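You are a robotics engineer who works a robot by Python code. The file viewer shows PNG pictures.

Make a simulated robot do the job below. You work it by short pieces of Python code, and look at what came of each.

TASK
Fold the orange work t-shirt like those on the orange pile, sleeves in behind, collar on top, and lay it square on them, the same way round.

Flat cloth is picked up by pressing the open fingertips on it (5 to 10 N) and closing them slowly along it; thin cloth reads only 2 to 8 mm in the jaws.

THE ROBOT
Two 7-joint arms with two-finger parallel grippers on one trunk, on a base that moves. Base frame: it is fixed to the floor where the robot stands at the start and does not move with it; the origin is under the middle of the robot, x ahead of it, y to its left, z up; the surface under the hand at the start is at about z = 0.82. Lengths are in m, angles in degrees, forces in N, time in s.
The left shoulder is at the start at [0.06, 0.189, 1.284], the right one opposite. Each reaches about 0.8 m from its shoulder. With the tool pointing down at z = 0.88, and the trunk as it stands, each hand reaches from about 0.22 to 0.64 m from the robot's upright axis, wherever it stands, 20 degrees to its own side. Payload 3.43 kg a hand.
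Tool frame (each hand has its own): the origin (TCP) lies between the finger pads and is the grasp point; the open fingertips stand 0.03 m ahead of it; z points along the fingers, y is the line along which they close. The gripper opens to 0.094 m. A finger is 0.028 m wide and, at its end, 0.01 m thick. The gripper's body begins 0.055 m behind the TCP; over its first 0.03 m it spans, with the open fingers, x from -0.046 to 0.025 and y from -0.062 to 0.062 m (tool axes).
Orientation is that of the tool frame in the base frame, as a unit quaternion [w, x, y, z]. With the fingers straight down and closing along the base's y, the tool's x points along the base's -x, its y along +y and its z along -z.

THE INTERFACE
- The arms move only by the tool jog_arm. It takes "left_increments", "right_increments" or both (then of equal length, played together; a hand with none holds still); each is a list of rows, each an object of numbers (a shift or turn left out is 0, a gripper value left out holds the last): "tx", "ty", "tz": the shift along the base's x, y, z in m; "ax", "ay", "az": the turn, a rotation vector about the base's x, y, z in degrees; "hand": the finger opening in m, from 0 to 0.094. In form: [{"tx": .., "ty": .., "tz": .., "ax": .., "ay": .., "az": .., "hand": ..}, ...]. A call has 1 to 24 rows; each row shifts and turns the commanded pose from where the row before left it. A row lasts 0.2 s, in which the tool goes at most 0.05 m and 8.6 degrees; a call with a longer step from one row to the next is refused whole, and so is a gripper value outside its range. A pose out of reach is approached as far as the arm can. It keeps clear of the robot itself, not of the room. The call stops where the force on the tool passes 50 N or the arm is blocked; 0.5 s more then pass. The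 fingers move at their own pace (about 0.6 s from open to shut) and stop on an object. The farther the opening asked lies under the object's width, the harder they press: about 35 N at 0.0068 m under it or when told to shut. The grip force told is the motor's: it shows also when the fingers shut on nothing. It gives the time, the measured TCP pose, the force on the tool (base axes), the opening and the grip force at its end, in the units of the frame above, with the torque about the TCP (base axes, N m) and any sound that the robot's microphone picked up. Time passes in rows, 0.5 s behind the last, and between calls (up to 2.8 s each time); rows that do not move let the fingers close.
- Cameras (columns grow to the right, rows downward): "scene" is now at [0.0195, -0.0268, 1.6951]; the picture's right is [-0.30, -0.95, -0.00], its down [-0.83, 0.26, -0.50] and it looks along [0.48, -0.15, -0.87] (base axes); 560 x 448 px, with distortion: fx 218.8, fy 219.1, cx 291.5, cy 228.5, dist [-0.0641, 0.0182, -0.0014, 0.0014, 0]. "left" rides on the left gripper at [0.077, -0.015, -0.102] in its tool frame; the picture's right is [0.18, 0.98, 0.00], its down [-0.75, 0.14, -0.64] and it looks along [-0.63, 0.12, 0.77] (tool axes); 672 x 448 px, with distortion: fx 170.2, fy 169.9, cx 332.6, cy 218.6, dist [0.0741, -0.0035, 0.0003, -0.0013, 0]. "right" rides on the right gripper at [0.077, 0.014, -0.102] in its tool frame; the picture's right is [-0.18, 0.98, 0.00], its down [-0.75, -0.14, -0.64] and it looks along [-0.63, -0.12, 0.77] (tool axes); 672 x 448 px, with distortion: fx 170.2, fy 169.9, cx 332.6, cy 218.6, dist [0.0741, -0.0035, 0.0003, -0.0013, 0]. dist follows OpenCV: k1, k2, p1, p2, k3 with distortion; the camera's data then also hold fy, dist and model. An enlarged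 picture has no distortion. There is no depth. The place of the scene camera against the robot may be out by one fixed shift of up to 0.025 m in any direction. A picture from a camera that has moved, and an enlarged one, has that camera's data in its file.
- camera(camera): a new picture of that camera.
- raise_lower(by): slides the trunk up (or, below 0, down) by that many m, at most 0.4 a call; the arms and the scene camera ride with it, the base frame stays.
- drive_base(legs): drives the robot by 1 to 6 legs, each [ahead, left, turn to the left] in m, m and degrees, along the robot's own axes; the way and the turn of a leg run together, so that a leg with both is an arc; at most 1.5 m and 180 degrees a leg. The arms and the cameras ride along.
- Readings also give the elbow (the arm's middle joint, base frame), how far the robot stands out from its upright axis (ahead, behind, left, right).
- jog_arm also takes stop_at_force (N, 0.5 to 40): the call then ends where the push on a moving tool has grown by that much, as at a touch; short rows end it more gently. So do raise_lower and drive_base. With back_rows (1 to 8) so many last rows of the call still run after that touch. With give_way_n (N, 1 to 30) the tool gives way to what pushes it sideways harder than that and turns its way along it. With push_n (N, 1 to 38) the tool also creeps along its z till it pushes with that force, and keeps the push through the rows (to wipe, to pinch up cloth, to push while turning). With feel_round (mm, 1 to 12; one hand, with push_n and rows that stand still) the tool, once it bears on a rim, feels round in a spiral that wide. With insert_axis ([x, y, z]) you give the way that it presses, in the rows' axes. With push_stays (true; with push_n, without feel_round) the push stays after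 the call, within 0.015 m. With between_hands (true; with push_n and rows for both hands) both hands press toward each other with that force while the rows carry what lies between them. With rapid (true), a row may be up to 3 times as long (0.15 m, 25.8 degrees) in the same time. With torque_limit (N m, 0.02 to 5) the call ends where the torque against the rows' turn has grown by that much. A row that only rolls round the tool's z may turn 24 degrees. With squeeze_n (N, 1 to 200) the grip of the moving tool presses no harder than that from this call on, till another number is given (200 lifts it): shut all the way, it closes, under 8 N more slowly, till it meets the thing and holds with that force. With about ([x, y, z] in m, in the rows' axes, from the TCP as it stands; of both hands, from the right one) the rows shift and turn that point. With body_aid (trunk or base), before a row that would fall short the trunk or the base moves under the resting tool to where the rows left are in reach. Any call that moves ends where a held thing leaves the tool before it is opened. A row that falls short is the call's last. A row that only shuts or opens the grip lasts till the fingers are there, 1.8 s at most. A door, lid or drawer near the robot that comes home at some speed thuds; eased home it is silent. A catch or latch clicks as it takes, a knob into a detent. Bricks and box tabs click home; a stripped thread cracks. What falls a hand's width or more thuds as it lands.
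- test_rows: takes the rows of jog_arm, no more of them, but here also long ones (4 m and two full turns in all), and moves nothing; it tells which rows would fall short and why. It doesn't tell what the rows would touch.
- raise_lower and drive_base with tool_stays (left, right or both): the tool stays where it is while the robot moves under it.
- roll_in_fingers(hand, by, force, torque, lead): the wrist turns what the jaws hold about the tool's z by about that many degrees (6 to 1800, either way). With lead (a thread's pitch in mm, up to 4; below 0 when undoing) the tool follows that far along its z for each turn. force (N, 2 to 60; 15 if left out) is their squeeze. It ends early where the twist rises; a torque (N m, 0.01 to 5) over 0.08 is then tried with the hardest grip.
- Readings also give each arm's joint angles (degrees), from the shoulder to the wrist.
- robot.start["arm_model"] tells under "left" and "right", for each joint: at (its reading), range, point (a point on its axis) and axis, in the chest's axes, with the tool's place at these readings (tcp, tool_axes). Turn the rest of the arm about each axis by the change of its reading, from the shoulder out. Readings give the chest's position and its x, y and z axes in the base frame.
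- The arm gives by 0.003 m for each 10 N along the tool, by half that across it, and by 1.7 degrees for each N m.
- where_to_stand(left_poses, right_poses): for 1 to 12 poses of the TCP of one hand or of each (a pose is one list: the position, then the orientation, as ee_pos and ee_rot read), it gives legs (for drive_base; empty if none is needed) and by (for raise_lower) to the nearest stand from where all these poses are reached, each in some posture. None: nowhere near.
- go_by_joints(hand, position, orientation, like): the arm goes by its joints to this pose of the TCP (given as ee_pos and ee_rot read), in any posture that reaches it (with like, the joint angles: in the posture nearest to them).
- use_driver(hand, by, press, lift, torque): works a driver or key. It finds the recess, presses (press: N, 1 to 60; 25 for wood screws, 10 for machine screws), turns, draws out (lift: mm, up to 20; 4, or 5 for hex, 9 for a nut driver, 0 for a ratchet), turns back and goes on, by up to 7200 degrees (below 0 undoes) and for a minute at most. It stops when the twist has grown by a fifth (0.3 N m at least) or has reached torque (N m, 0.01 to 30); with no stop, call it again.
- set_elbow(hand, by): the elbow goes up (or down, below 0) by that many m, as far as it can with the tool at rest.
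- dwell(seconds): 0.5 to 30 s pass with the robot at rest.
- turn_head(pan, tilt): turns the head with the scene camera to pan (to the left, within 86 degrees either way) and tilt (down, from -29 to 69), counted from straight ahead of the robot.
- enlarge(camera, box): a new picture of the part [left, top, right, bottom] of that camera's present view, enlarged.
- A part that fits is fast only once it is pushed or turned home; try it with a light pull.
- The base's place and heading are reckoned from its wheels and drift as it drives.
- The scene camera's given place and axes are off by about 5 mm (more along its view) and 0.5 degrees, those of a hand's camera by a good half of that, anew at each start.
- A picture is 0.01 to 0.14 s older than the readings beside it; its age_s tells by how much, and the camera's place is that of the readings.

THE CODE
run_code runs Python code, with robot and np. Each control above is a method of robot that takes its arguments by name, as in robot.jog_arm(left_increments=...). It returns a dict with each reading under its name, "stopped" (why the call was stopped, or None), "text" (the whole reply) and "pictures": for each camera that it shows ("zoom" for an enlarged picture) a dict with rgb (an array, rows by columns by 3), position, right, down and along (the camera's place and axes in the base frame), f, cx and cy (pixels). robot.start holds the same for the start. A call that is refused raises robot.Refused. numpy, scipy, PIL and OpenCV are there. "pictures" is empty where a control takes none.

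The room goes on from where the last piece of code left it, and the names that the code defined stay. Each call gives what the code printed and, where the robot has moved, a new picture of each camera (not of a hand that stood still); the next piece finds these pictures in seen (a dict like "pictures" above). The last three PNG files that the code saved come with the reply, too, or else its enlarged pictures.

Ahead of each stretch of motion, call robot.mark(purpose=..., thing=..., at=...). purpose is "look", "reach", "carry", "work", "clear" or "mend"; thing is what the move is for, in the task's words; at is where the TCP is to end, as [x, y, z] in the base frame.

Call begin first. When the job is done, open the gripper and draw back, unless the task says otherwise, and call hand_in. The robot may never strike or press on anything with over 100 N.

Request:
begin()

```text
The code runs in /workdir/runs/start0.
time_s: 0.0
left_ee_pos: [0.4087, -0.0462, 1.0846]
left_ee_rot: [-0.001, 0.004, 1.0, 0.0]
left_wrist_force: [0.0, 0.0, 0.0]
left_ft_torque: [0.0, 0.0, 0.0]
left_grip_width: 0.0941
left_finger_force: 0.0
left_joint angles: [-33.9, 33.7, 16.8, 93.9, 0.1, 35.7, 33.5]
left_elbow: [0.253, 0.0589, 1.4897]
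right_ee_pos: [0.3206, -0.3578, 1.0744]
right_ee_rot: [0.0, 0.003, 1.0, 0.0]
right_wrist_force: [0.0, 0.0, 0.0]
right_ft_torque: [0.0, 0.0, 0.0]
right_grip_width: 0.0941
right_finger_force: 0.0
right_joint angles: [32.9, 22.4, 19.0, 120.6, -0.1, 17.9, -32.6]
right_elbow: [0.2211, -0.2929, 1.527]
trunk travel left (down, up): [-0.856, 0.134]
robot x, y, heading: [-0.004, -0.0038, 0.4]
stands out: [0.47, 0.23, 0.28, 0.42]
chest position: [0.0017, -0.0017, 1.2833]
chest axes: [[1.0, 0.0, -0.0014], [0.0, 1.0, 0.0012], [0.0014, -0.0012, 1.0]]
head pan, tilt: [-17.7, 60.0]
at 0 s; pictures: scene, right, left
```

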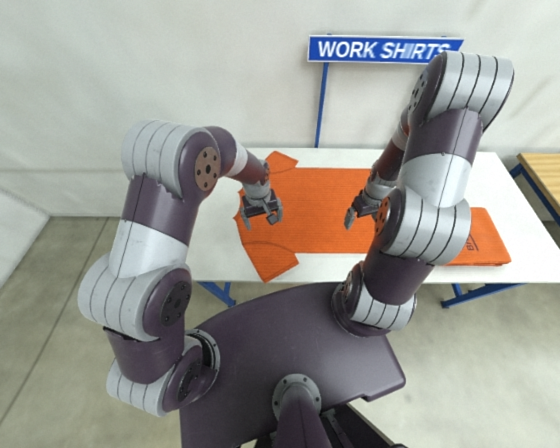

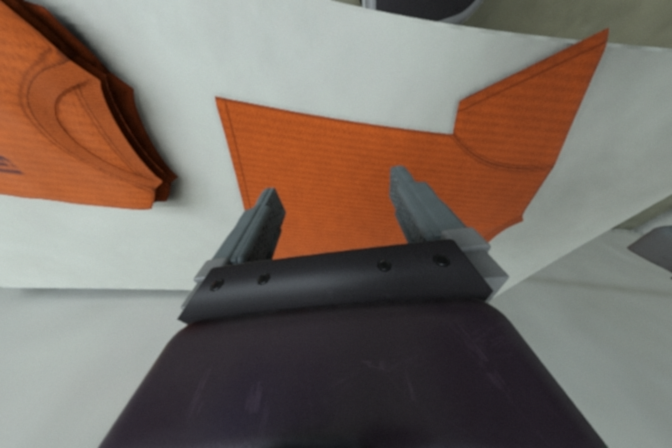

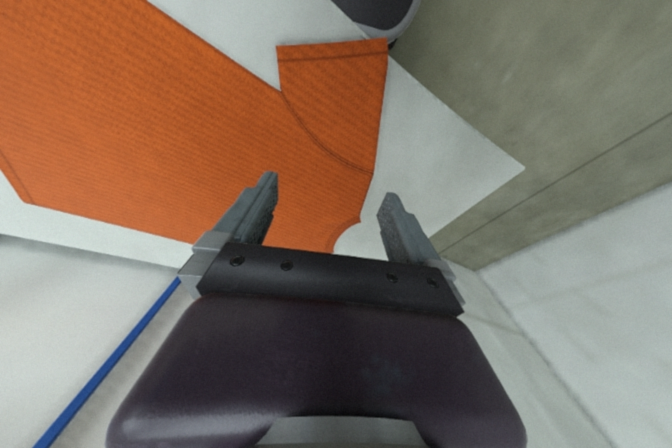

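```python
import numpy as np, cv2
from PIL import Image
print(robot.start.keys())
for k,v in robot.start['pictures'].items():
    print(k,{a:(b if a!='rgb' else b.shape) for a,b in v.items()})
print(robot.start['arm_model'])
z1=robot.enlarge(camera='scene',box=[200,130,380,300])
z2=robot.enlarge(camera='scene',box=[400,170,540,300])
z3=robot.enlarge(camera='right',box=[0,0,260,230])
print({a:(b if a!='rgb' else b.shape) for a,b in z1['pictures']['zoom'].items()})
```

```text
dict_keys(['stopped', 'text', 'time_s', 'left_ee_pos', 'left_ee_rot', 'left_wrist_force', 'left_ft_torque', 'left_grip_width', 'left_finger_force', 'left_joint angles', 'left_elbow', 'right_ee_pos', 'right_ee_rot', 'right_wrist_force', 'right_ft_torque', 'right_grip_width', 'right_finger_force', 'right_joint angles', 'right_elbow', 'trunk travel left (down, up)', 'robot x, y, heading', 'stands out', 'chest position', 'chest axes', 'head pan, tilt', 'pictures', 'arm_model'])
scene {'position': array([ 0.0195, -0.0268,  1.6951]), 'right': array([-3.038e-01, -9.527e-01, -8.000e-04]), 'down': array([-0.8254,  0.2636, -0.4992]), 'along': array([ 0.4758, -0.151 , -0.8665]), 'f': 218.8, 'cx': 291.5, 'cy': 228.5, 'fy': 219.1, 'dist': array([-0.0641,  0.0182, -0.0014,  0.0014,  0.    ]), 'model': 'radial', 'age_s': 0.107, 'rgb': (448, 560, 3)}
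right {'position': array([ 0.2428, -0.3427,  1.1758]), 'right': array([ 1.891e-01,  9.820e-01, -9.000e-04]), 'down': array([ 0.7523, -0.1443,  0.6428]), 'along': array([ 0.6311, -0.1223, -0.766 ]), 'f': 170.2, 'cx': 332.6, 'cy': 218.6, 'fy': 169.9, 'dist': array([ 0.0741, -0.0035,  0.0003, -0.0013,  0.    ]), 'model': 'radial', 'age_s': 0.124, 'rgb': (448, 672, 3)}
left {'position': array([ 0.3319, -0.0602,  1.1862]), 'right': array([-0.1772,  0.9841,  0.    ]), 'down': array([0.7557, 0.1361, 0.6406]), 'along': array([ 0.6304,  0.1135, -0.7679]), 'f': 170.2, 'cx': 332.6, 'cy': 218.6, 'fy': 169.9, 'dist': array([ 0.0741, -0.0035,  0.0003, -0.0013,  0.    ]), 'model': 'radial', 'age_s': 0.123, 'rgb': (448, 672, 3)}
{'left': {'at': [-33.93, 33.72, 16.76, 93.88, 0.08, 35.65, 33.48], 'range': [[-129.0, 129.0], [-18.0, 155.0], [-26.0, 95.0], [2.0, 147.0], [-164.0, 164.0], [-115.0, 55.0], [-172.0, 172.0]], 'point': [[0.0583, 0.1903, -0.0997], [0.0582, 0.1904, 0.0003], [0.1311, 0.1414, 0.1325], [0.2509, 0.0608, 0.207], [0.3162, 0.0169, 0.157], [0.4054, -0.0432, 0.0078], [0.4054, -0.0433, -0.0622]], 'axis': [[-0.0014, 0.0012, 1.0], [0.5582, 0.8297, -0.0002], [0.5582, 0.8297, -0.0002], [0.5582, 0.8297, -0.0002], [-0.4846, 0.3263, 0.8116], [0.5573, 0.8303, -0.001], [-0.0008, 0.0018, 1.0]], 'slides': [False, False, False, False, False, False, False], 'tcp': [0.4055, -0.0435, -0.1972], 'tool_axes': [[-1.0, 0.0069, -0.0008], [0.0069, 1.0, -0.0018], [0.0008, -0.0018, -1.0]]}, 'right': {'at': [32.93, 22.37, 18.96, 120.61, -0.05, 17.95, -32.59], 'range': [[-129.0, 129.0], [-18.0, 155.0], [-26.0, 95.0], [2.0, 147.0], [-164.0, 164.0], [-115.0, 55.0], [-172.0, 172.0]], 'point': [[0.0583, -0.1874, -0.0993], [0.0582, -0.1872, 0.0007], [0.1087, -0.2199, 0.1477], [0.2184, -0.2909, 0.2442], [0.2687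, -0.3235, 0.1728], [0.3168, -0.3548, -0.0019], [0.317, -0.3549, -0.0719]], 'axis': [[0.0014, -0.0012, -1.0], [0.5436, 0.8393, -0.0003], [0.5436, 0.8393, -0.0003], [0.5436, 0.8393, -0.0003], [0.2617, -0.1698, -0.9501], [0.5429, 0.8398, -0.0006], [0.0031, -0.0027, -1.0]], 'slides': [False, False, False, False, False, False, False], 'tcp': [0.3175, -0.3553, -0.2069], 'tool_axes': [[-1.0, 0.0051, -0.0031], [0.0051, 1.0, -0.0027], [0.0031, -0.0027, -1.0]]}}
{'position': array([ 0.0195, -0.0268,  1.6951]), 'right': array([-3.038e-01, -9.527e-01, -8.000e-04]), 'down': array([-0.8254,  0.2636, -0.4992]), 'along': array([ 0.4758, -0.151 , -0.8665]), 'f': 562.1, 'cx': 284.6, 'cy': 258.1, 'age_s': 0.107, 'rgb': (445, 560, 3)}
at 0 s; pictures: 002_zoom.png, 003_zoom.png, 004_zoom.png
```

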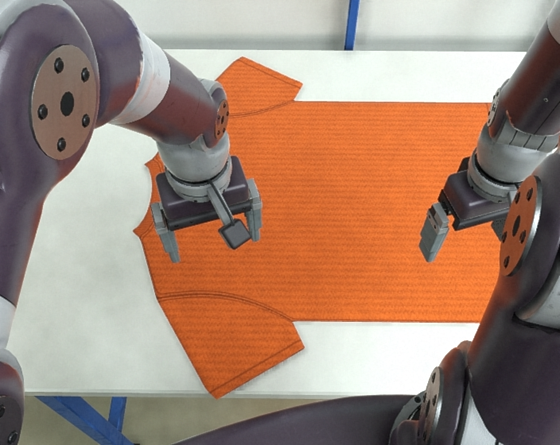

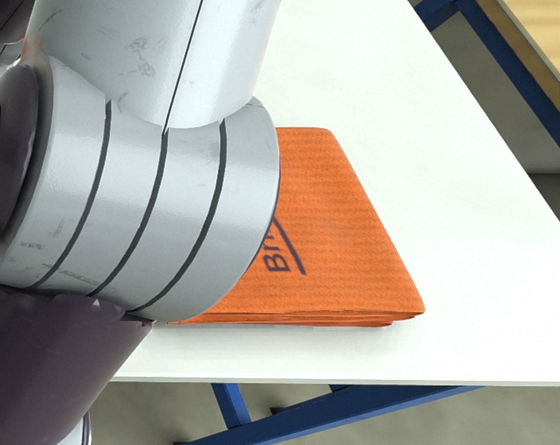

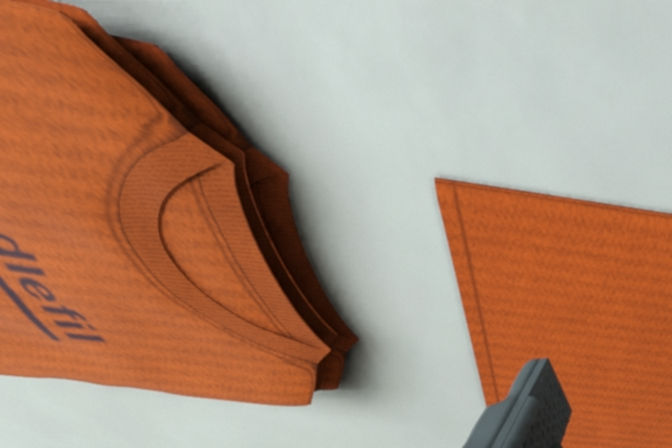

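```python
def proj(cam,P):
    P=np.asarray(P,float); d=P-cam['position']
    x=d@cam['right']; y=d@cam['down']; z=d@cam['along']
    z=np.where(z<1e-3,1e-3,z)
    x=x/z;y=y/z
    if 'dist' in cam and cam['dist'] is not None:
        k1,k2,p1,p2,k3=cam['dist']; r2=x*x+y*y
        r2=np.minimum(r2,12)
        rad=1+k1*r2+k2*r2**2+k3*r2**3
        x,y=x*rad+2*p1*x*y+p2*(r2+2*x*x), y*rad+p1*(r2+2*y*y)+2*p2*x*y
    return np.stack([cam['f']*x+cam['cx'],cam.get('fy',cam['f'])*y+cam['cy']],-1)
def ray(cam,uv):
    u,v=uv
    K=np.array([[cam['f'],0,cam['cx']],[0,cam.get('fy',cam['f']),cam['cy']],[0,0,1]])
    if cam.get('dist') is not None:
        p=cv2.undistortPointsIter(np.array([[[u,v]]],float),K,np.array(cam['dist']),None,None,(3,100,1e-9))[0,0]
    else: p=((u-K[0,2])/K[0,0],(v-K[1,2])/K[1,1])
    d=p[0]*cam['right']+p[1]*cam['down']+cam['along']
    return d/np.linalg.norm(d)
def hit(cam,uv,z=0.82):
    d=ray(cam,uv); return cam['position']+d*(z-cam['position'][2])/d[2]
def tri(obs):
    A=np.zeros((3,3));b=np.zeros(3)
    for c,uv in obs:
        d=ray(c,uv);M=np.eye(3)-np.outer(d,d);A+=M;b+=M@c['position']
    return np.linalg.solve(A,b)
TH=np.radians(-17.7)
# table frame: a = away from robot, b = to the left
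EA=np.array([np.cos(TH),np.sin(TH),0]);EB=np.array([-np.sin(TH),np.cos(TH),0])
def T2B(a,b,z=0.82): return a*EA+b*EB+np.array([0,0,z])
def B2T(p): p=np.asarray(p); return np.array([p@EA,p@EB,p[2]])
def ortho(cam,ar=(0.15,1.05),br=(-1.05,0.55),z=0.82,s=700,grid=0.1,name=None):
    A=np.arange(ar[1],ar[0],-1/s);B=np.arange(br[1],br[0],-1/s)
    BB,AA=np.meshgrid(B,A)
    P=AA[...,None]*EA+BB[...,None]*EB+np.array([0,0,z])
    uv=proj(cam,P).astype(np.float32)
    im=cv2.remap(np.ascontiguousarray(cam['rgb']).astype(np.uint8),uv[...,0],uv[...,1],cv2.INTER_CUBIC)
    im[((P-cam['position'])@cam['along'])<0.02]=0
    if grid:
        ov=im.copy()
        for a in np.arange(np.ceil(ar[0]/grid)*grid,ar[1],grid):
            y=int(round((ar[1]-a)*s));cv2.line(ov,(0,y),(im.shape[1],y),(0,120,255),1);cv2.putText(im,'%.2f'%a,(2,y-2),0,0.4,(0,0,255),1);cv2.putText(ov,'%.2f'%a,(2,y-2),0,0.4,(0,0,255),1)
        for b in np.arange(np.ceil(br[0]/grid)*grid,br[1],grid):
            x=int(round((br[1]-b)*s));cv2.line(ov,(x,0),(x,im.shape[0]),(0,120,255),1);cv2.putText(im,'%.2f'%b,(x+2,12),0,0.4,(0,0,255),1);cv2.putText(ov,'%.2f'%b,(x+2,12),0,0.4,(0,0,255),1)
        im=cv2.addWeighted(im,0.65,ov,0.35,0)
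    if name: Image.fromarray(im).save(name)
    return im
S0=robot.start['pictures']
for k in S0: ortho(S0[k],name=f'o_{k}.png')
```

```text
at 0 s; pictures: o_scene.png, o_right.png, o_left.png
```

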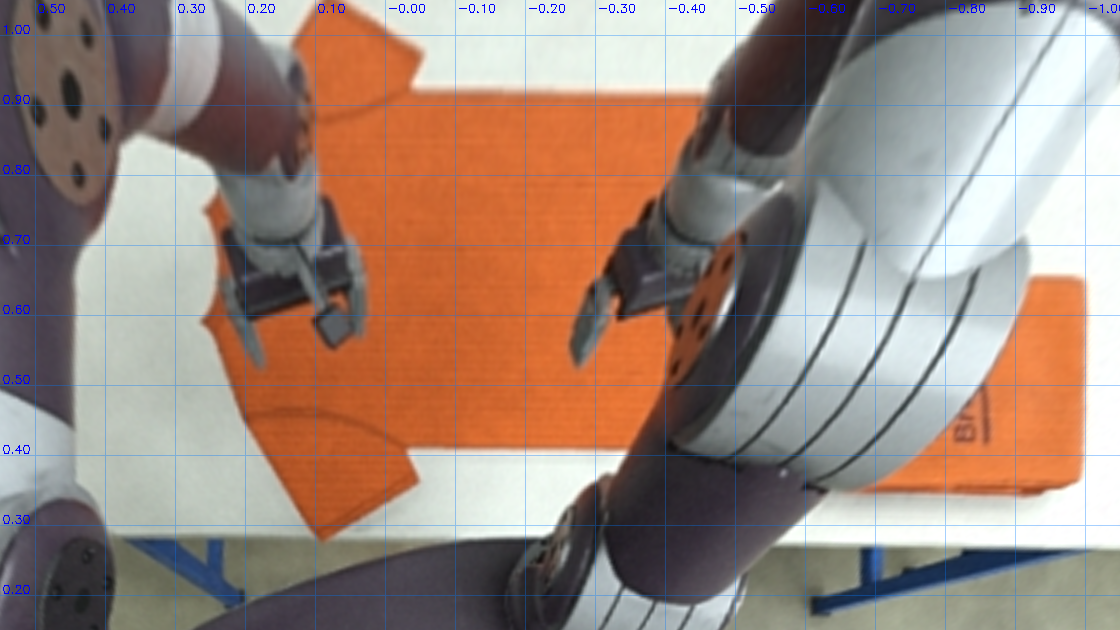

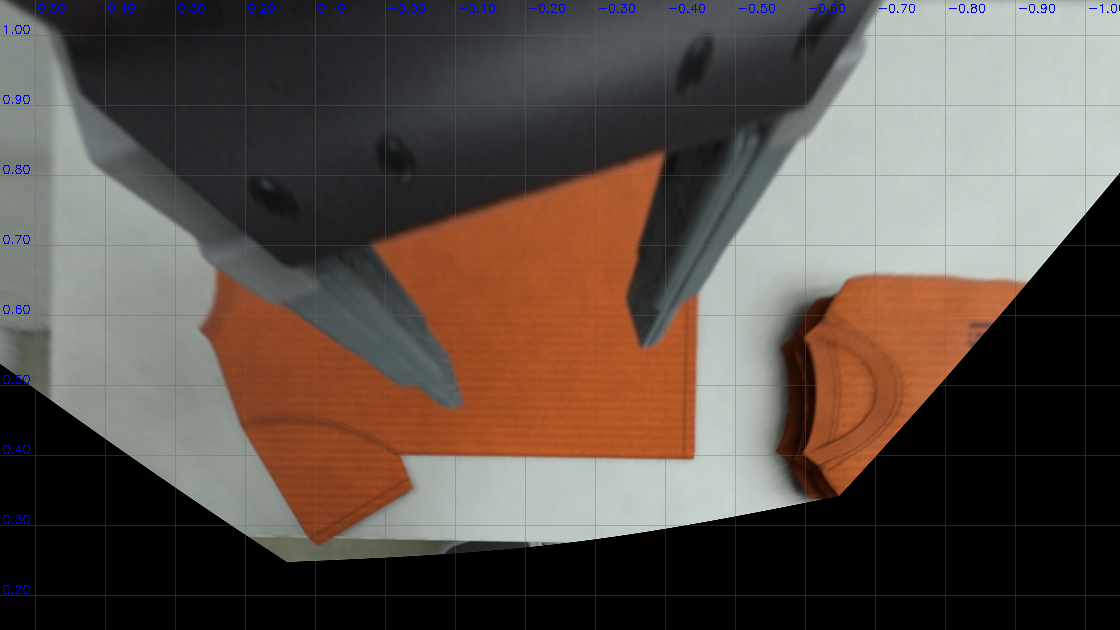

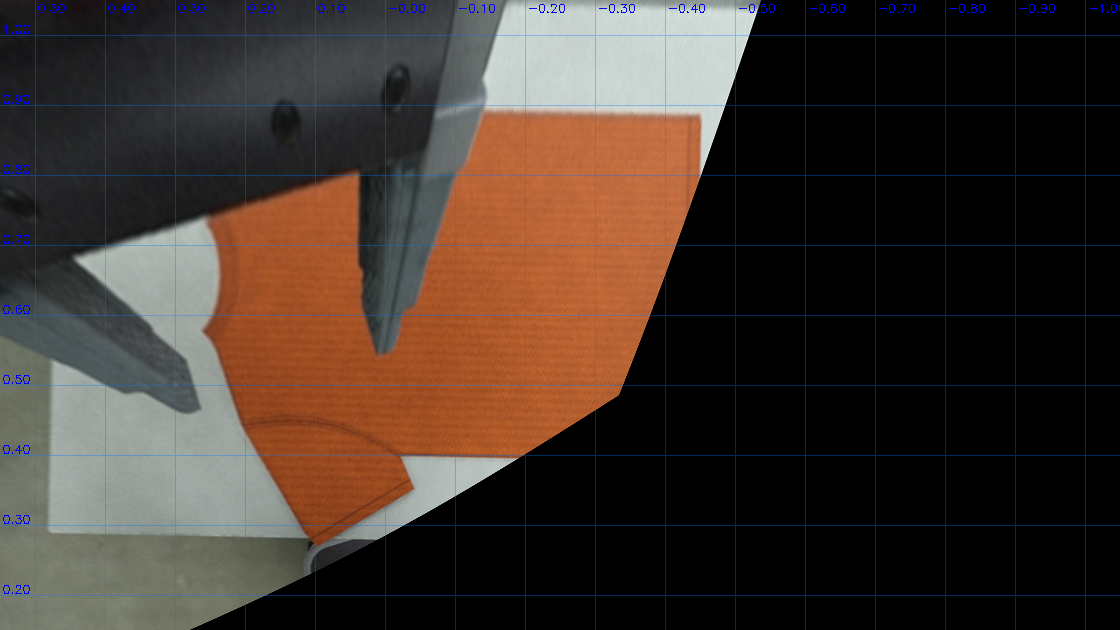

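```python
zl1=robot.enlarge(camera='left',box=[240,10,440,260])['pictures']['zoom']
zl2=robot.enlarge(camera='left',box=[0,110,180,260])['pictures']['zoom']
zr1=robot.enlarge(camera='right',box=[420,10,640,250])['pictures']['zoom']
for z in (zl1,zl2,zr1): print(z['rgb'].shape,z['f'],z['cx'],z['cy'])
```

```text
(448, 672, 3) 326.7 322.3 368.7
(448, 672, 3) 543.2 1001.8 322.9
(448, 672, 3) 345.1 35.3 385.4
at 0 s; pictures: 005_zoom.png, 006_zoom.png, 007_zoom.png
```

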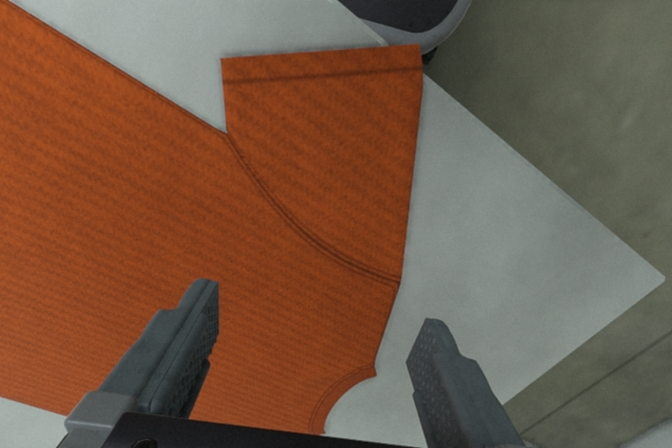

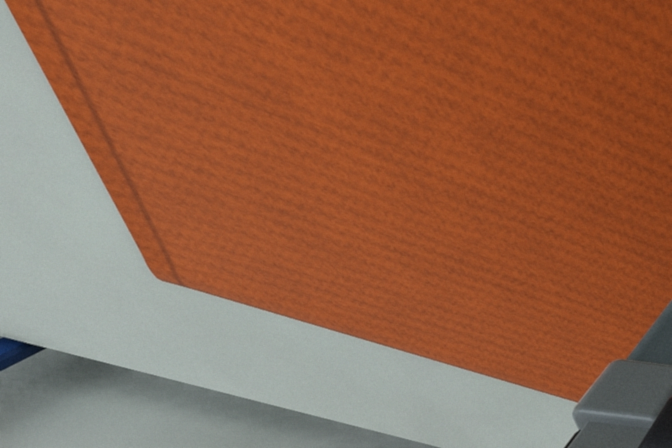

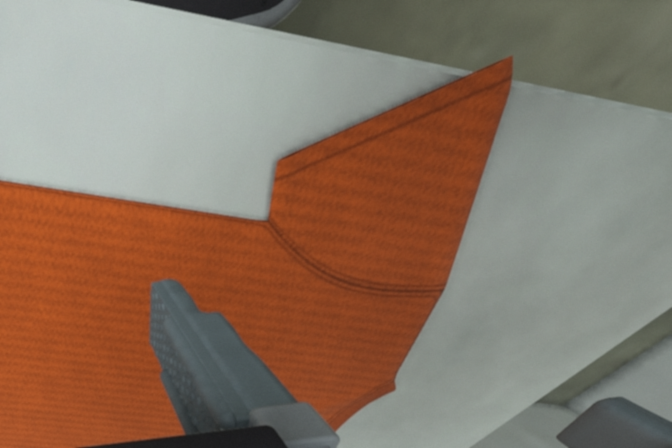

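```python
np.set_printoptions(precision=4,suppress=True)
zs1=z1['pictures']['zoom'];zs2=z2['pictures']['zoom'];zr0=z3['pictures']['zoom']
F={'tip':((421,44),(512,57),(216,399)),'low':((221,58),(279,160),(305,347)),'pit':((227,134),(268,220),(293,321)),'sh':((401,282),(444,290),(157,298)),'col':((376,376),(396,389),(133,231))}
for k,(l,r,s) in F.items():
    p=tri([(zl1,l),(zr1,r)])
    print(k,B2T(p),B2T(hit(zl1,l,.824)),B2T(hit(zr1,r,.824)),B2T(hit(zs1,s,.824)))
print('far hem',B2T(hit(zl2,(155,278),.824)),'far edge',B2T(hit(zl2,(575,401),.824)))
print('near hem',B2T(hit(zr0,(435,178),.824)))
for k,s in {'ftip':(242,57),'flow':(302,84),'fpit':(294,101),'fcol':(145,164),'fedge':(488,103),'nedge':(478,322),'tabn':(30,394),'tabn2':(420,394),'tabf':(170,49),'tabf2':(520,52)}.items(): print(k,B2T(hit(zs1,s,.824)))
print('far col',B2T(hit(zl1,(323,433),.824)), 'table corner',B2T(hit(zl1,(666,279),.82)))
for z in (.84,.85,.86,.87):
    print(z,[B2T(hit(zr0,u,z))[:2] for u in [(234,163),(330,350),(311,404),(70,10),(0,375)]],[B2T(hit(zs2,u,z))[:2] for u in [(426,312),(330,128),(180,319)]])
print([B2T(hit(zs2,u,.82))[:2] for u in [(392,325),(200,325),(120,378),(550,382),(410,0),(560,205)]])
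print([B2T(hit(zr0,u,.824))[:2] for u in [(289,175),(358,340),(338,388),(158,44)]])
```

```text
tip [0.2704 0.0981 0.8204] [0.2701 0.0976 0.824 ] [0.272  0.0944 0.824 ] [0.2744 0.0884 0.824 ]
low [ 0.3523 -0.0397  0.8234] [ 0.3518 -0.0396  0.824 ] [ 0.3527 -0.0401  0.824 ] [ 0.3604 -0.0523  0.824 ]
pit [ 0.3991 -0.0208  0.8204] [ 0.3979 -0.0202  0.824 ] [ 0.399  -0.0231  0.824 ] [ 0.4066 -0.0329  0.824 ]
sh [0.4418 0.2055 0.8224] [0.44   0.2047 0.824 ] [0.4427 0.2039 0.824 ] [0.4495 0.2005 0.824 ]
col [0.576  0.2604 0.8257] [0.5769 0.2613 0.824 ] [0.5773 0.2629 0.824 ] [0.5862 0.2602 0.824 ]
far hem [ 0.8814 -0.4451  0.824 ] far edge [ 0.8872 -0.1402  0.824 ]
near hem [ 0.3943 -0.4373  0.824 ]
ftip [1.0515 0.0773 0.824 ]
flow [ 0.9659 -0.0566  0.824 ]
fpit [ 0.915  -0.0387  0.824 ]
fcol [0.7436 0.2576 0.824 ]
fedge [ 0.9089 -0.451   0.824 ]
nedge [ 0.4047 -0.3433  0.824 ]
tabn [0.2824 0.381  0.824 ]
tabn2 [ 0.2824 -0.2314  0.824 ]
tabf [1.0781 0.2423 0.824 ]
tabf2 [ 1.0675 -0.5521  0.824 ]
far col [0.7287 0.2537 0.824 ] table corner [0.2908 0.4823 0.82  ]
0.84 [array([ 0.3998, -0.5765]), array([ 0.5583, -0.58  ]), array([ 0.6349, -0.6351]), array([ 0.3284, -0.6271]), array([ 0.6332, -0.9504])] [array([ 0.3529, -0.9717]), array([ 0.6387, -0.9811]), array([ 0.3436, -0.6564])]
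0.85 [array([ 0.3979, -0.5668]), array([ 0.5517, -0.5703]), array([ 0.626 , -0.6238]), array([ 0.3286, -0.616 ]), array([ 0.6243, -0.9296])] [array([ 0.3491, -0.9605]), array([ 0.6315, -0.9698]), array([ 0.3399, -0.649 ])]
0.86 [array([ 0.396 , -0.5572]), array([ 0.5451, -0.5605]), array([ 0.6171, -0.6124]), array([ 0.3288, -0.6048]), array([ 0.6154, -0.9088])] [array([ 0.3453, -0.9494]), array([ 0.6243, -0.9586]), array([ 0.3362, -0.6416])]
0.87 [array([ 0.3941, -0.5475]), array([ 0.5384, -0.5508]), array([ 0.6082, -0.601 ]), array([ 0.329 , -0.5937]), array([ 0.6066, -0.8881])] [array([ 0.3415, -0.9383]), array([ 0.6172, -0.9473]), array([ 0.3325, -0.6341])]
[array([ 0.3429, -0.941 ]), array([ 0.3429, -0.6942]), array([ 0.2742, -0.5699]), array([ 0.2692, -1.0988]), array([ 0.9174, -1.2599]), array([ 0.52  , -1.2666])]
[array([ 0.4061, -0.5531]), array([ 0.5529, -0.5605]), array([ 0.6205, -0.6101]), array([ 0.3381, -0.6004])]
at 0 s; pictures: none, as the robot has not moved
```

```python
zb=robot.enlarge(camera='scene',box=[150,260,480,448])['pictures']['zoom']
zb2=robot.enlarge(camera='left',box=[280,0,480,100])['pictures']['zoom']
zb3=robot.enlarge(camera='right',box=[320,0,540,80])['pictures']['zoom']
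```

```text
at 0 s; pictures: 008_zoom.png, 009_zoom.png, 010_zoom.png
```

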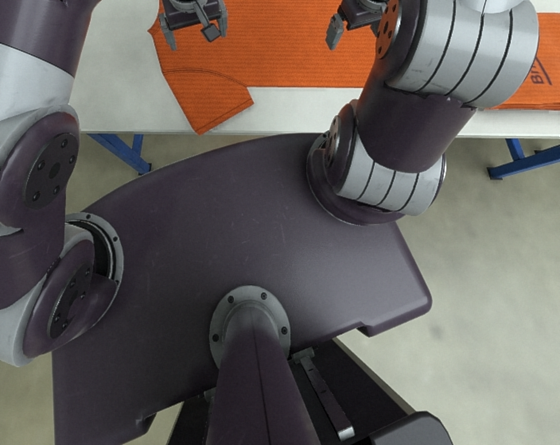

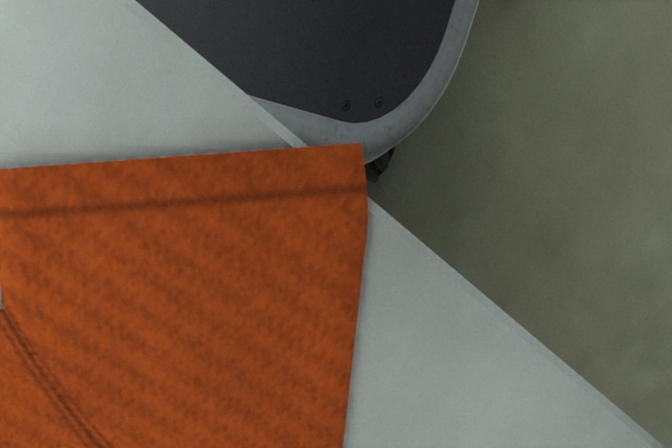

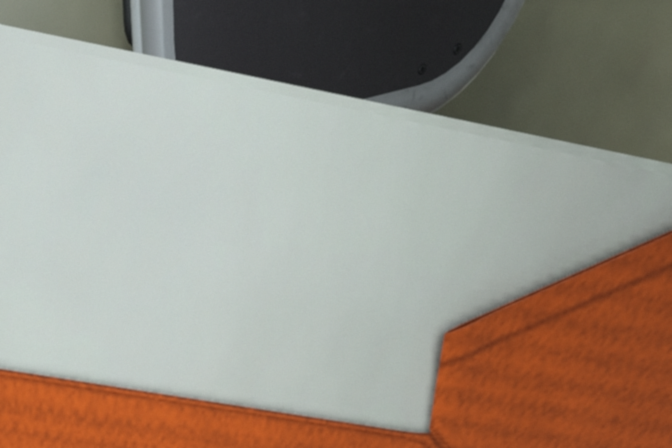

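```python
print(tri([(zb2,(346,105)),(zb3,(422,69))]),tri([(zb2,(379,102)),(zb3,(458,48))]))
for u in [(300,352),(345,435),(330,340),(362,328),(430,310),(300,133),(155,415),(185,403)]:
    print(u,hit(zb,u,1.18),hit(zb,u,1.4))
for u in [(140,170),(495,172)]: print(B2T(hit(zb,u,0.03)))
print(B2T(hit(zb3,(135,30),0.25)),hit(zb3,(135,30),0.25),hit(zb2,(475,20),0.25))
from scipy.spatial.transform import Rotation as R
TH=np.radians(-18.4)
EA=np.array([np.cos(TH),np.sin(TH),0]);EB=np.array([-np.sin(TH),np.cos(TH),0])
def q2R(q): return R.from_quat([q[1],q[2],q[3],q[0]])
def R2q(r): x,y,z,w=r.as_quat(); return [float(w),float(x),float(y),float(z)]
R0=R.from_matrix(np.array([[-1,0,0],[0,1,0],[0,0,-1.]]))
def ori(yaw=0,tilt=0,roll=0):
    # yaw in table frame (0: closing along b); tilt: fingers lean to +a ; roll: fingers lean to +b
    return R.from_rotvec(-EB*np.radians(tilt))*R.from_rotvec(EA*np.radians(roll))*R.from_euler('z',np.degrees(TH)+yaw,degrees=True)*R0
def pose(a,b,z,yaw=0,tilt=0,roll=0): return [float(v) for v in T2B(a,b,z)]+R2q(ori(yaw,tilt,roll))
for aL,aR,t in [(0.98,0.86,0),(0.98,0.86,20),(0.98,0.86,35),(0.9,0.86,0)]:
    r=robot.where_to_stand(left_poses=[pose(aL,0.04,0.85,0,t),pose(0.62,0.04,0.86,0,0)],right_poses=[pose(aR,-0.41,0.85,0,0),pose(0.72,-0.41,0.86,0,0)])
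    print(aL,aR,t,r['text'])
for k,(l,r,s) in F.items(): print(k,B2T(hit(zl1,l,.822)),B2T(hit(zr1,r,.822)),B2T(hit(zs1,s,.822)))
print('far hem',B2T(hit(zl2,(155,278),.822)),'far edge',B2T(hit(zl2,(575,401),.822)),'near hem',B2T(hit(zr0,(435,178),.822)),'far col',B2T(hit(zl1,(323,433),.822)))
```

```text
[0.191  0.0957 0.2339] [0.1824 0.1299 0.235 ]
(300, 352) [-0.0966 -0.0586  1.18  ] [-0.047 -0.045  1.4  ]
(345, 435) [-0.1722 -0.0777  1.18  ] [-0.0903 -0.056   1.4   ]
(330, 340) [-0.0973 -0.0954  1.18  ] [-0.0474 -0.0661  1.4   ]
(362, 328) [-0.0986 -0.1355  1.18  ] [-0.0482 -0.089   1.4   ]
(430, 310) [-0.1079 -0.2202  1.18  ] [-0.0535 -0.1376  1.4   ]
(300, 133) [ 0.1359 -0.1546  1.18  ] [ 0.0862 -0.1     1.4   ]
(155, 415) [-0.0976  0.1073  1.18  ] [-0.0476  0.05    1.4   ]
(185, 403) [-0.0982  0.0749  1.18  ] [-0.0479  0.0315  1.4   ]
[0.3397 0.4468 0.03  ]
[ 0.3311 -1.1723  0.03  ]
[ 0.1674 -0.1731  0.25  ] [ 0.1068 -0.2158  0.25  ] [0.1125 0.2004 0.25  ]
0.98 0.86 0 legs: None
by: None
0.98 0.86 20 legs: [[0.3, -0.15, 0.0], [0.0, 0.0, -15.0]]
by: -0.2
0.98 0.86 35 legs: [[0.3, -0.15, 0.0], [0.0, 0.0, -15.0]]
by: -0.2
0.9 0.86 0 legs: [[0.3, -0.15, 0.0], [0.0, 0.0, -15.0]]
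by: -0.2
tip [0.2685 0.1012 0.822 ] [0.2704 0.0996 0.822 ] [0.2739 0.092  0.822 ]
low [ 0.3524 -0.0357  0.822 ] [ 0.3533 -0.0345  0.822 ] [ 0.3618 -0.0479  0.822 ]
pit [ 0.3985 -0.0157  0.822 ] [ 0.3996 -0.0169  0.822 ] [ 0.4078 -0.028   0.822 ]
sh [0.438 0.211 0.822] [0.4408 0.2119 0.822 ] [0.448  0.2065 0.822 ]
col [0.575  0.2696 0.822 ] [0.5754 0.2729 0.822 ] [0.5842 0.268  0.822 ]
far hem [ 0.8899 -0.437   0.822 ] far edge [ 0.892  -0.1303  0.822 ] near hem [ 0.4    -0.4335  0.822 ] far col [0.7277 0.2638 0.822 ]
at 0 s; pictures: scene
```

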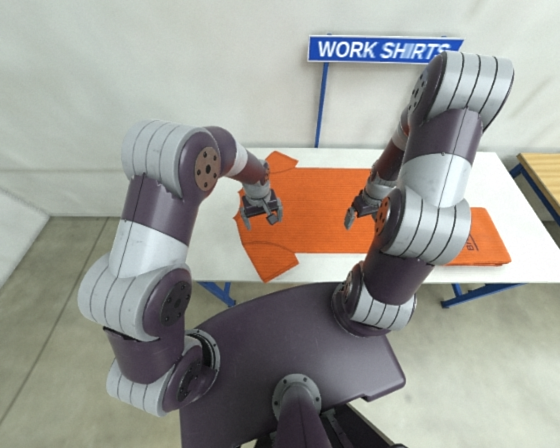

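```python
from scipy.optimize import least_squares
AM=robot.start['arm_model']
def fk(h,q):
    m=AM[h];Rm=np.eye(3);t=np.zeros(3);pts=[]
    for i in range(7):
        p=np.array(m['point'][i]);ax=np.array(m['axis'][i])
        pts.append(Rm@p+t)
        Ri=R.from_rotvec(ax/np.linalg.norm(ax)*np.radians(q[i]-m['at'][i])).as_matrix()
        t=Rm@(p-Ri@p)+t;Rm=Rm@Ri
    return Rm@np.array(m['tcp'])+t,Rm@np.array(m['tool_axes']).T,pts
def ik(h,a,b,z,rot,stand,q0=None):
    # stand=(a,b,heading in table frame,trunk)
    Rb=R.from_euler('z',np.degrees(TH)+stand[2],degrees=True)
    c=T2B(stand[0],stand[1],1.2833+stand[3])
    p=Rb.inv().apply(T2B(a,b,z)-c);Rt=(Rb.inv()*rot).as_matrix()
    lo,hi=np.array(AM[h]['range']).T;lo=lo+2;hi=hi-2
    def f(q):
        pp,RR,_=fk(h,q)
        return np.r_[(pp-p)*1000,R.from_matrix(RR@Rt.T).as_rotvec()*300]
    best=None
    for s in ([q0] if q0 is not None else [])+[[0,35,17,90,0,35,0]]:
        r=least_squares(f,np.clip(s,lo+.1,hi-.1),bounds=(lo,hi),max_nfev=60)
        if best is None or r.cost<best.cost: best=r
        if r.cost<.5: break
    return round(float(np.sqrt(2*best.cost)),1),np.round(best.x)
for st in [(0.06,-0.17,0,-0.05),(0.10,-0.17,0,-0.05),(0.10,-0.17,0,0),(0.10,-0.22,0,-0.05)]:
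    print(st)
    for P in [('left',.313,.08,.85,0),('left',.313,.08,.85,15),('left',.5,.08,1.04,0),('left',.68,.08,.87,0),('left',.68,.08,.87,-10),('right',.415,-.4,.85,0),('right',.415,-.4,.85,20),('right',.585,-.4,.87,-30)]:
        print('  ',P,*ik(P[0],*P[1:4],ori(0,P[4]),st))
for st in [(0.30,-0.17,0,-0.08),(0.28,-0.17,0,-0.1)]:
    print(st)
    for P in [('left',.98,.08,.85,10),('left',.98,.08,.85,15),('left',.98,.08,.85,20),('left',.8,.08,1.04,25),('left',.62,.08,.87,30),('right',.875,-.4,.85,0),('right',.875,-.4,.85,-10),('right',.71,-.4,.87,35)]:
        print('  ',P,*ik(P[0],*P[1:4],ori(0,P[4]),st))
```

```text
(0.06, -0.17, 0, -0.05)
   ('left', 0.313, 0.08, 0.85, 0) 0.0 [ 17.  44.  43. 114.   0. -22. -17.]
   ('left', 0.313, 0.08, 0.85, 15) 0.0 [ 23.  42.  54. 114.  -8. -45. -16.]
   ('left', 0.5, 0.08, 1.04, 0) 0.0 [  9.  27.  20. 100.  -0.  32.  -9.]
   ('left', 0.68, 0.08, 0.87, 0) 5.3 [  6.  95. -12.  44.  -0.  53.  -6.]
   ('left', 0.68, 0.08, 0.87, -10) 44.0 [  6.  92. -12.  51.  -1.  53.  -5.]
   ('right', 0.415, -0.4, 0.85, 0) 0.0 [  8.  49.  33. 101.  -1.  -3.  -7.]
   ('right', 0.415, -0.4, 0.85, 20) 0.0 [ 11.  49.  38. 110.  -6. -38.  -5.]
   ('right', 0.585, -0.4, 0.87, -30) 67.4 [  4.  84. -12.  75.  -3.  53.  -3.]
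(0.1, -0.17, 0, -0.05)
   ('left', 0.313, 0.08, 0.85, 0) 0.0 [ 21.  39.  55. 113.   0. -26. -21.]
   ('left', 0.313, 0.08, 0.85, 15) 0.1 [ 31.  45.  57. 117.  -9. -52. -24.]
   ('left', 0.5, 0.08, 1.04, 0) 0.0 [ 10.  13.  39.  98.  -0.  30. -10.]
   ('left', 0.68, 0.08, 0.87, 0) 0.0 [ 7. 78.  6. 54. -0. 43. -6.]
   ('left', 0.68, 0.08, 0.87, -10) 18.5 [  6.  89. -12.  57.  -1.  53.  -5.]
   ('right', 0.415, -0.4, 0.85, 0) 0.0 [  9.  43.  43. 103.  -0.  -9.  -9.]
   ('right', 0.415, -0.4, 0.85, 20) 0.0 [ 13.  53.  36. 119.  -6. -47.  -8.]
   ('right', 0.585, -0.4, 0.87, -30) 44.0 [  5.  83. -12.  79.  -3.  53.  -3.]
(0.1, -0.17, 0, 0)
   ('left', 0.313, 0.08, 0.85, 0) 0.0 [ 21.  49.  57. 102.   0. -28. -21.]
   ('left', 0.313, 0.08, 0.85, 15) 0.0 [ 31.  61.  50. 112.  -9. -56. -25.]
   ('left', 0.5, 0.08, 1.04, 0) 0.0 [ 10.  25.  32. 102.  -0.  21. -10.]
   ('left', 0.68, 0.08, 0.87, 0) 0.0 [ 7. 82. 23. 28. -0. 48. -6.]
   ('left', 0.68, 0.08, 0.87, -10) 20.6 [  6.  98. -12.  48.  -1.  53.  -5.]
   ('right', 0.415, -0.4, 0.85, 0) 0.0 [  9.  57.  36. 100.  -0. -14.  -9.]
   ('right', 0.415, -0.4, 0.85, 20) 0.0 [ 13.  60.  42. 106.  -6. -47.  -8.]
   ('right', 0.585, -0.4, 0.87, -30) 42.6 [  5.  91. -12.  71.  -3.  53.  -3.]
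(0.1, -0.22, 0, -0.05)
   ('left', 0.313, 0.08, 0.85, 0) 0.0 [ 35.  36.  56. 108.   0. -20. -36.]
   ('left', 0.313, 0.08, 0.85, 15) 0.0 [ 47.  47.  49. 118. -15. -45. -35.]
   ('left', 0.5, 0.08, 1.04, 0) 0.4 [ 18.  23.  23. 106.  -0.  29. -18.]
   ('left', 0.68, 0.08, 0.87, 0) 0.0 [ 12.  84.  -4.  56.  -0.  44. -12.]
   ('left', 0.68, 0.08, 0.87, -10) 23.0 [ 11.  90. -12.  56.  -2.  53. -10.]
   ('right', 0.415, -0.4, 0.85, 0) 0.0 [ -2.  39.  49. 100.  -1.  -8.   2.]
   ('right', 0.415, -0.4, 0.85, 20) 0.0 [ -2.  58.  29. 124.   1. -51.   2.]
   ('right', 0.585, -0.4, 0.87, -30) 43.2 [ -1.  83. -12.  80.   1.  53.   0.]
(0.3, -0.17, 0, -0.08)
   ('left', 0.98, 0.08, 0.85, 10) 13.3 [  6. 102. -12.  26.   1.  53.  -6.]
   ('left', 0.98, 0.08, 0.85, 15) 4.3 [ 6. 92.  1. 26.  2. 45. -7.]
   ('left', 0.98, 0.08, 0.85, 20) 0.0 [ 6. 84. 16. 23.  3. 37. -8.]
   ('left', 0.8, 0.08, 1.04, 25) 0.0 [ 10.  16.  33.  99.  27.   9. -35.]
   ('left', 0.62, 0.08, 0.87, 30) 0.0 [ 21.  64.   9. 144. -11. -66. -13.]
   ('right', 0.875, -0.4, 0.85, 0) 0.0 [ 5. 75.  6. 58.  0. 41. -5.]
   ('right', 0.875, -0.4, 0.85, -10) 14.6 [  4.  87. -12.  60.  -1.  53.  -4.]
   ('right', 0.71, -0.4, 0.87, 35) 0.0 [ 10.  74. -16. 144.  -7. -56.  -4.]
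(0.28, -0.17, 0, -0.1)
   ('left', 0.98, 0.08, 0.85, 10) 26.1 [  6.  99. -12.  27.   1.  53.  -6.]
   ('left', 0.98, 0.08, 0.85, 15) 11.4 [  6. 103. -12.  21.   2.  53.  -7.]
   ('left', 0.98, 0.08, 0.85, 20) 0.0 [  6. 101. -15.  30.   3.  44.  -8.]
   ('left', 0.8, 0.08, 1.04, 25) 0.0 [  9.  20.  26.  98.  17.  13. -25.]
   ('left', 0.62, 0.08, 0.87, 30) 0.0 [ 18.  -4.  90.  93. -19. -29.   0.]
   ('right', 0.875, -0.4, 0.85, 0) 0.0 [ 5. 69. 25. 34.  0. 52. -5.]
   ('right', 0.875, -0.4, 0.85, -10) 27.8 [  4.  85. -12.  60.  -1.  53.  -4.]
   ('right', 0.71, -0.4, 0.87, 35) 0.0 [ 10.  36.  42. 109.  -8. -42.  -2.]
at 0 s; pictures: none, as the robot has not moved
```

```python
ST=dict(robot.start)
def upd(r):
    for k,v in r.items():
        if k not in('pictures',): ST[k]=v
    return r
def cur(h): return np.array(ST[h+'_ee_pos']),q2R(ST[h+'_ee_rot'])
def stand():
    x,y,hd=ST['robot x, y, heading'];t=B2T([x,y,0]);return t[0],t[1],hd-np.degrees(TH)
def row(dp,dr=None,hand=None):
    d={'tx':float(dp[0]),'ty':float(dp[1]),'tz':float(dp[2])}
    if dr is not None:
        v=np.degrees(dr.as_rotvec());d.update(ax=float(v[0]),ay=float(v[1]),az=float(v[2]))
    if hand is not None:d['hand']=float(hand)
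    return d
def test_at(h,poses,st):
    # poses (a,b,z,rot) as if the robot stood at st
    s=stand();p,r=cur(h);rows=[]
    Rd=R.from_euler('z',s[2]-st[2],degrees=True)
    for a,b,z,ro in poses:
        P=T2B(s[0],s[1],0)+Rd.apply(T2B(a,b,z)-T2B(st[0],st[1],0))-np.array([0,0,st[3]]);RR=Rd*ro
        rows.append(row(P-p,RR*r.inv()));p,r=P,RR
    return robot.test_rows(**{h+'_increments':rows})['text']
st=(0.125,-0.19,0,0)
print(test_at('left',[(.313,.08,.95,ori(0,10)),(.313,.08,.85,ori(0,10)),(.5,.08,1.04,ori(0,0)),(.68,.08,.87,ori(0,-5))],st))
print(test_at('right',[(.415,-.4,.95,ori(0,10)),(.415,-.4,.85,ori(0,10)),(.5,-.4,.94,ori(0,0)),(.585,-.4,.87,ori(0,-20))],st))
def leg_to(a,b,hd):
    s=stand();th=np.radians(hd-s[2])
    d=np.array([a-s[0],b-s[1]]);an=-(np.radians(s[2])+th/2)
    d=np.array([[np.cos(an),-np.sin(an)],[np.sin(an),np.cos(an)]])@d/np.sinc(th/2/np.pi)
    return [float(d[0]),float(d[1]),float(np.degrees(th))]
print(stand(),leg_to(0.125,-0.19,0))
```

```text
left hand would fall short: row 1, 2, 3, 4 (row 1: the arm would meet the robot's body; short by 0.168 m and 4.0 degrees; another posture of the arm reaches the last pose; with body_aid the robot looks for a place from which the rows are in reach)
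right hand would fall short: row 1, 2, 4 (row 1: joint 3 at its end (1 is at the shoulder); short by 0.022 m and 1.0 degrees; another posture of the arm reaches the last pose; with body_aid the robot looks for a place from which the rows are in reach)
(np.float64(-0.002596037706178997), np.float64(-0.004868324992037497), np.float64(18.8)) [0.09607630834702251, -0.2044012128769246, -18.8]
at 0 s; pictures: scene
```

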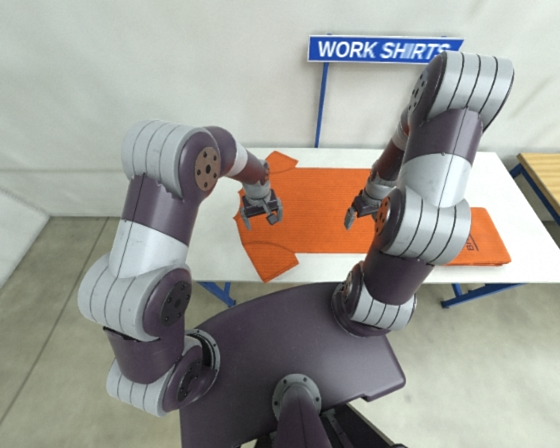

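```python
for st in [(0.06,-0.19,0,0),(0.09,-0.19,0,0),(0.09,-0.24,0,0),(0.07,-0.21,0,-0.05),(0.11,-0.27,0,0)]:
    print(st)
    print('  ',test_at('left',[(.40,.08,.95,ori(0,0)),(.313,.08,.88,ori(0,0)),(.313,.08,.85,ori(0,0)),(.5,.08,1.04,ori(0,0)),(.68,.08,.87,ori(0,0))],st))
    print('  ',test_at('right',[(.415,-.4,.95,ori(0,0)),(.415,-.4,.85,ori(0,0)),(.5,-.4,.94,ori(0,0)),(.585,-.4,.87,ori(0,-15))],st))
```

```text
(0.06, -0.19, 0, 0)
   left hand would fall short: row 5 (row 5: joint 6 at its end (1 is at the shoulder); short by 0.007 m and 0.0 degrees; the last pose is in reach with the trunk moved by -0.05 m; with body_aid the robot looks for a place from which the rows are in reach)
   every row is in reach
(0.09, -0.19, 0, 0)
   every row is in reach
   every row is in reach
(0.09, -0.24, 0, 0)
   every row is in reach
   every row is in reach
(0.07, -0.21, 0, -0.05)
   every row is in reach
   every row is in reach
(0.11, -0.27, 0, 0)
   every row is in reach
   right hand would fall short: row 3, 4 (row 3: the arm would meet the other arm; short by 0.03 m and 0.0 degrees; another posture of the arm reaches the last pose; with body_aid the robot looks for a place from which the rows are in reach)
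at 0 s; pictures: scene
```

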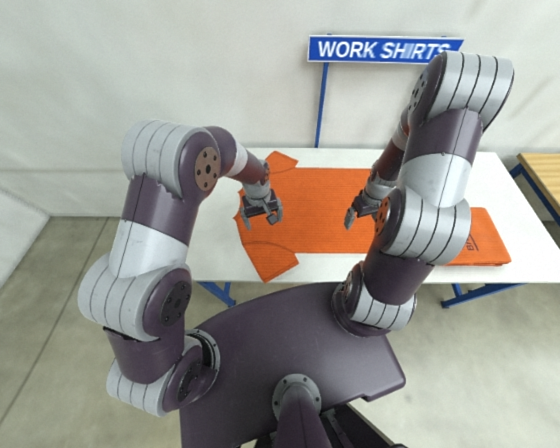

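```python
def mark(p,t,at): robot.mark(purpose=p,thing=t,at=[float(v) for v in at])
def show(r):
    print('t',r.get('time_s'),'stopped',r['stopped'])
    for h in('left','right'):
        p,ro=cur(h);zt=ro.as_matrix()[:,2];yt=ro.as_matrix()[:,1]
        print(' ',h,B2T(p),'z',B2T(zt).round(2),'y',B2T(yt).round(2),'F',B2T(ST[h+'_wrist_force']).round(1),'w',ST[h+'_grip_width'],ST[h+'_finger_force'],ST[h+'_joint angles'])
    print('  stand',np.round(stand(),4),'chest z',ST['chest position'][2])
mark('reach','near sleeve and hem corner of the orange t-shirt',T2B(.313,.08,.85))
r=upd(robot.drive_base(legs=[leg_to(0.09,-0.20,0)]));print(r['text']);show(r)
```

```text
time_s: 2.1
left_ee_pos: [0.3952, -0.3926, 1.0842]
left_ee_rot: [-0.001, 0.169, 0.986, 0.002]
left_wrist_force: [-0.2, -0.5, 0.1]
left_ft_torque: [0.04, -0.04, 0.01]
left_grip_width: 0.0941
left_finger_force: 0.0
left_joint angles: [-34.0, 33.9, 16.7, 93.7, 0.0, 35.8, 33.6]
left_elbow: [0.2831, -0.241, 1.49]
right_ee_pos: [0.2106, -0.6584, 1.0737]
right_ee_rot: [-0.001, 0.167, 0.986, 0.002]
right_wrist_force: [0.2, -0.2, 0.0]
right_ft_torque: [0.02, 0.03, 0.0]
right_grip_width: 0.0941
right_finger_force: 0.0
right_joint angles: [33.0, 22.5, 18.9, 120.5, 0.1, 18.2, -32.7]
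right_elbow: [0.1369, -0.563, 1.527]
trunk travel left (down, up): [-0.856, 0.134]
robot x, y, heading: [0.0204, -0.2155, -18.9]
stands out: [0.47, 0.25, 0.28, 0.42]
chest position: [0.025, -0.2177, 1.2834]
chest axes: [[0.9456, -0.3253, -0.0018], [0.3253, 0.9456, 0.0027], [0.0008, -0.0031, 1.0]]
head pan, tilt: [-17.7, 60.0]
t 2.1 stopped None
  left [ 0.4989 -0.2478  1.0842] z [-0.  0. -1.] y [0.02 1.   0.  ] F [-0.  -0.5  0.1] w 0.0941 0.0 [-34.0, 33.9, 16.7, 93.7, 0.0, 35.8, 33.6]
  right [ 0.4077 -0.5583  1.0737] z [-0.  0. -1.] y [0.01 1.   0.  ] F [ 0.3 -0.1  0. ] w 0.0941 0.0 [33.0, 22.5, 18.9, 120.5, 0.1, 18.2, -32.7]
  stand [ 0.0874 -0.198  -0.5   ] chest z 1.2834
at 2 s; pictures: scene, right, left
```

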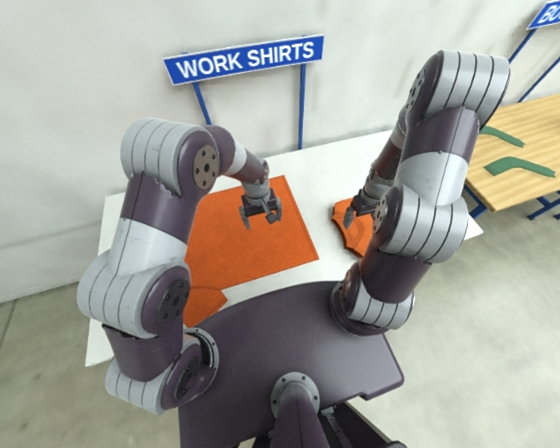

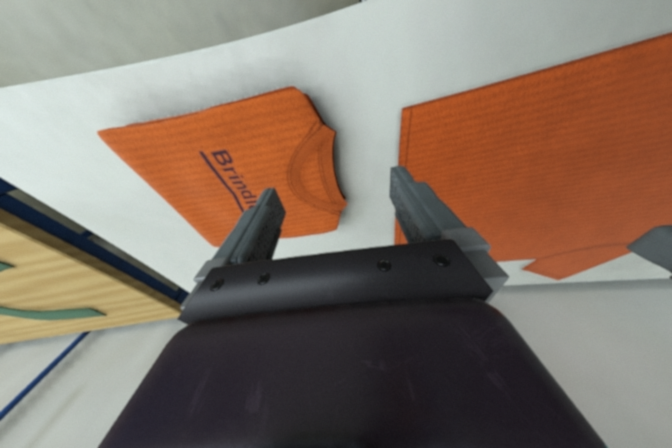

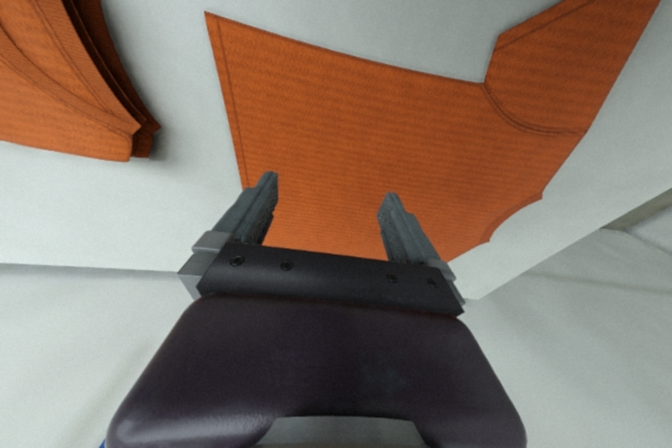

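```python
S1=dict(seen)
pr=robot.enlarge(camera='right',box=[90,70,370,260])['pictures']['zoom']
pl=robot.enlarge(camera='left',box=[0,0,260,180])['pictures']['zoom']
pr2=robot.enlarge(camera='right',box=[260,75,430,250])['pictures']['zoom']
```

```text
at 2 s; pictures: 032_zoom.png, 033_zoom.png, 034_zoom.png
```

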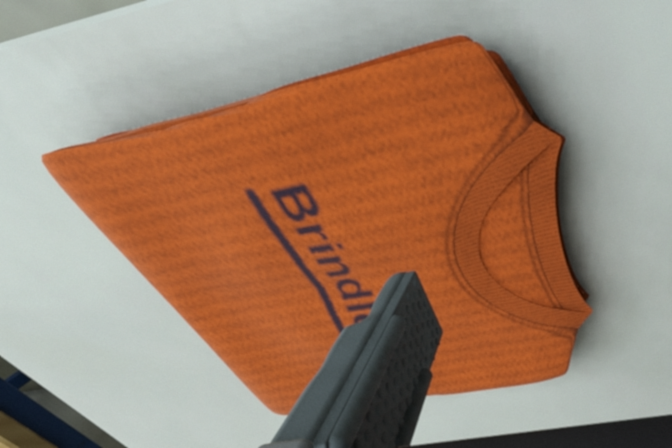

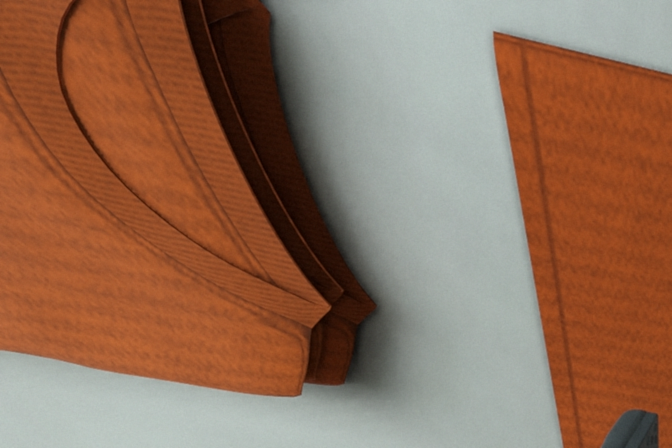

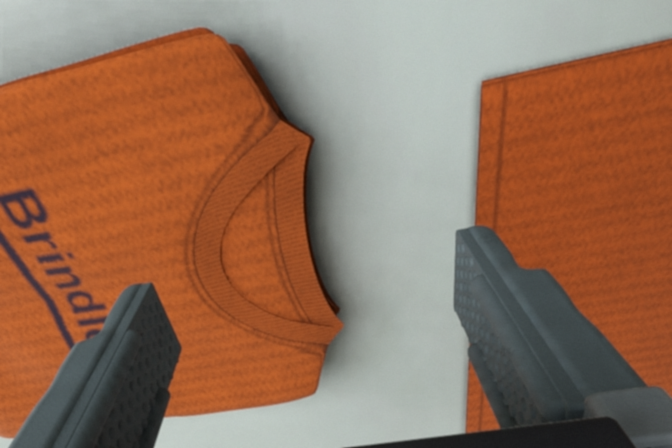

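```python
print('far collar tip',B2T(tri([(pr,(592,312)),(pl,(331,307))])),B2T(tri([(pr,(592,312)),(zr0,(330,350))])))
print('far shoulder',B2T(tri([(pr,(567,373)),(pl,(301,395))])),B2T(tri([(pr,(567,373)),(zr0,(311,404))])))
print('near collar tip',B2T(tri([(pr,(562,139)),(zr0,(234,163))])))
print('hem corner',B2T(tri([(pr2,(482,80)),(pl,(494,31))])),B2T(hit(pr2,(482,80),.822)),B2T(hit(pl,(494,31),.822)))
for z in(.85,.86):
    print(z,[B2T(hit(pr,u,z))[:2] for u in [(41,156),(275,413),(470,39),(567,373),(562,139),(592,312),(260,100),(440,394)]])
print('bottom collar tip',B2T(hit(pl,(377,309),.828)))
ortho(pr,ar=(.25,.72),br=(-1.05,-.48),z=.855,s=1400,grid=.05,name='a.png')
ortho(S1['left'],ar=(.2,1.0),br=(-.7,.35),z=.822,s=900,name='b.png');
ortho(S1['right'],ar=(.2,1.1),br=(-1.1,.35),z=.822,s=700,name='c.png');
```

```text
far collar tip [ 0.5523 -0.5532  0.8587] [ 0.5527 -0.5539  0.8606]
far shoulder [ 0.6116 -0.5881  0.8728] [ 0.6115 -0.5884  0.8748]
near collar tip [ 0.4039 -0.553   0.8595]
hem corner [ 0.4008 -0.434   0.8188] [ 0.4008 -0.4351  0.822 ] [ 0.4004 -0.4322  0.822 ]
0.85 [array([ 0.3421, -0.9302]), array([ 0.6297, -0.9386]), array([ 0.3389, -0.599 ]), array([ 0.6351, -0.5922]), array([ 0.4073, -0.5534]), array([ 0.5615, -0.5543]), array([ 0.3423, -0.7498]), array([ 0.6383, -0.7377])]
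0.86 [array([ 0.3417, -0.9183]), array([ 0.6205, -0.9265]), array([ 0.3387, -0.5973]), array([ 0.6258, -0.5906]), array([ 0.4049, -0.5531]), array([ 0.5544, -0.5539]), array([ 0.3419, -0.7434]), array([ 0.6289, -0.7317])]
bottom collar tip [ 0.5576 -0.5466  0.828 ]
at 2 s; pictures: a.png, b.png, c.png
```

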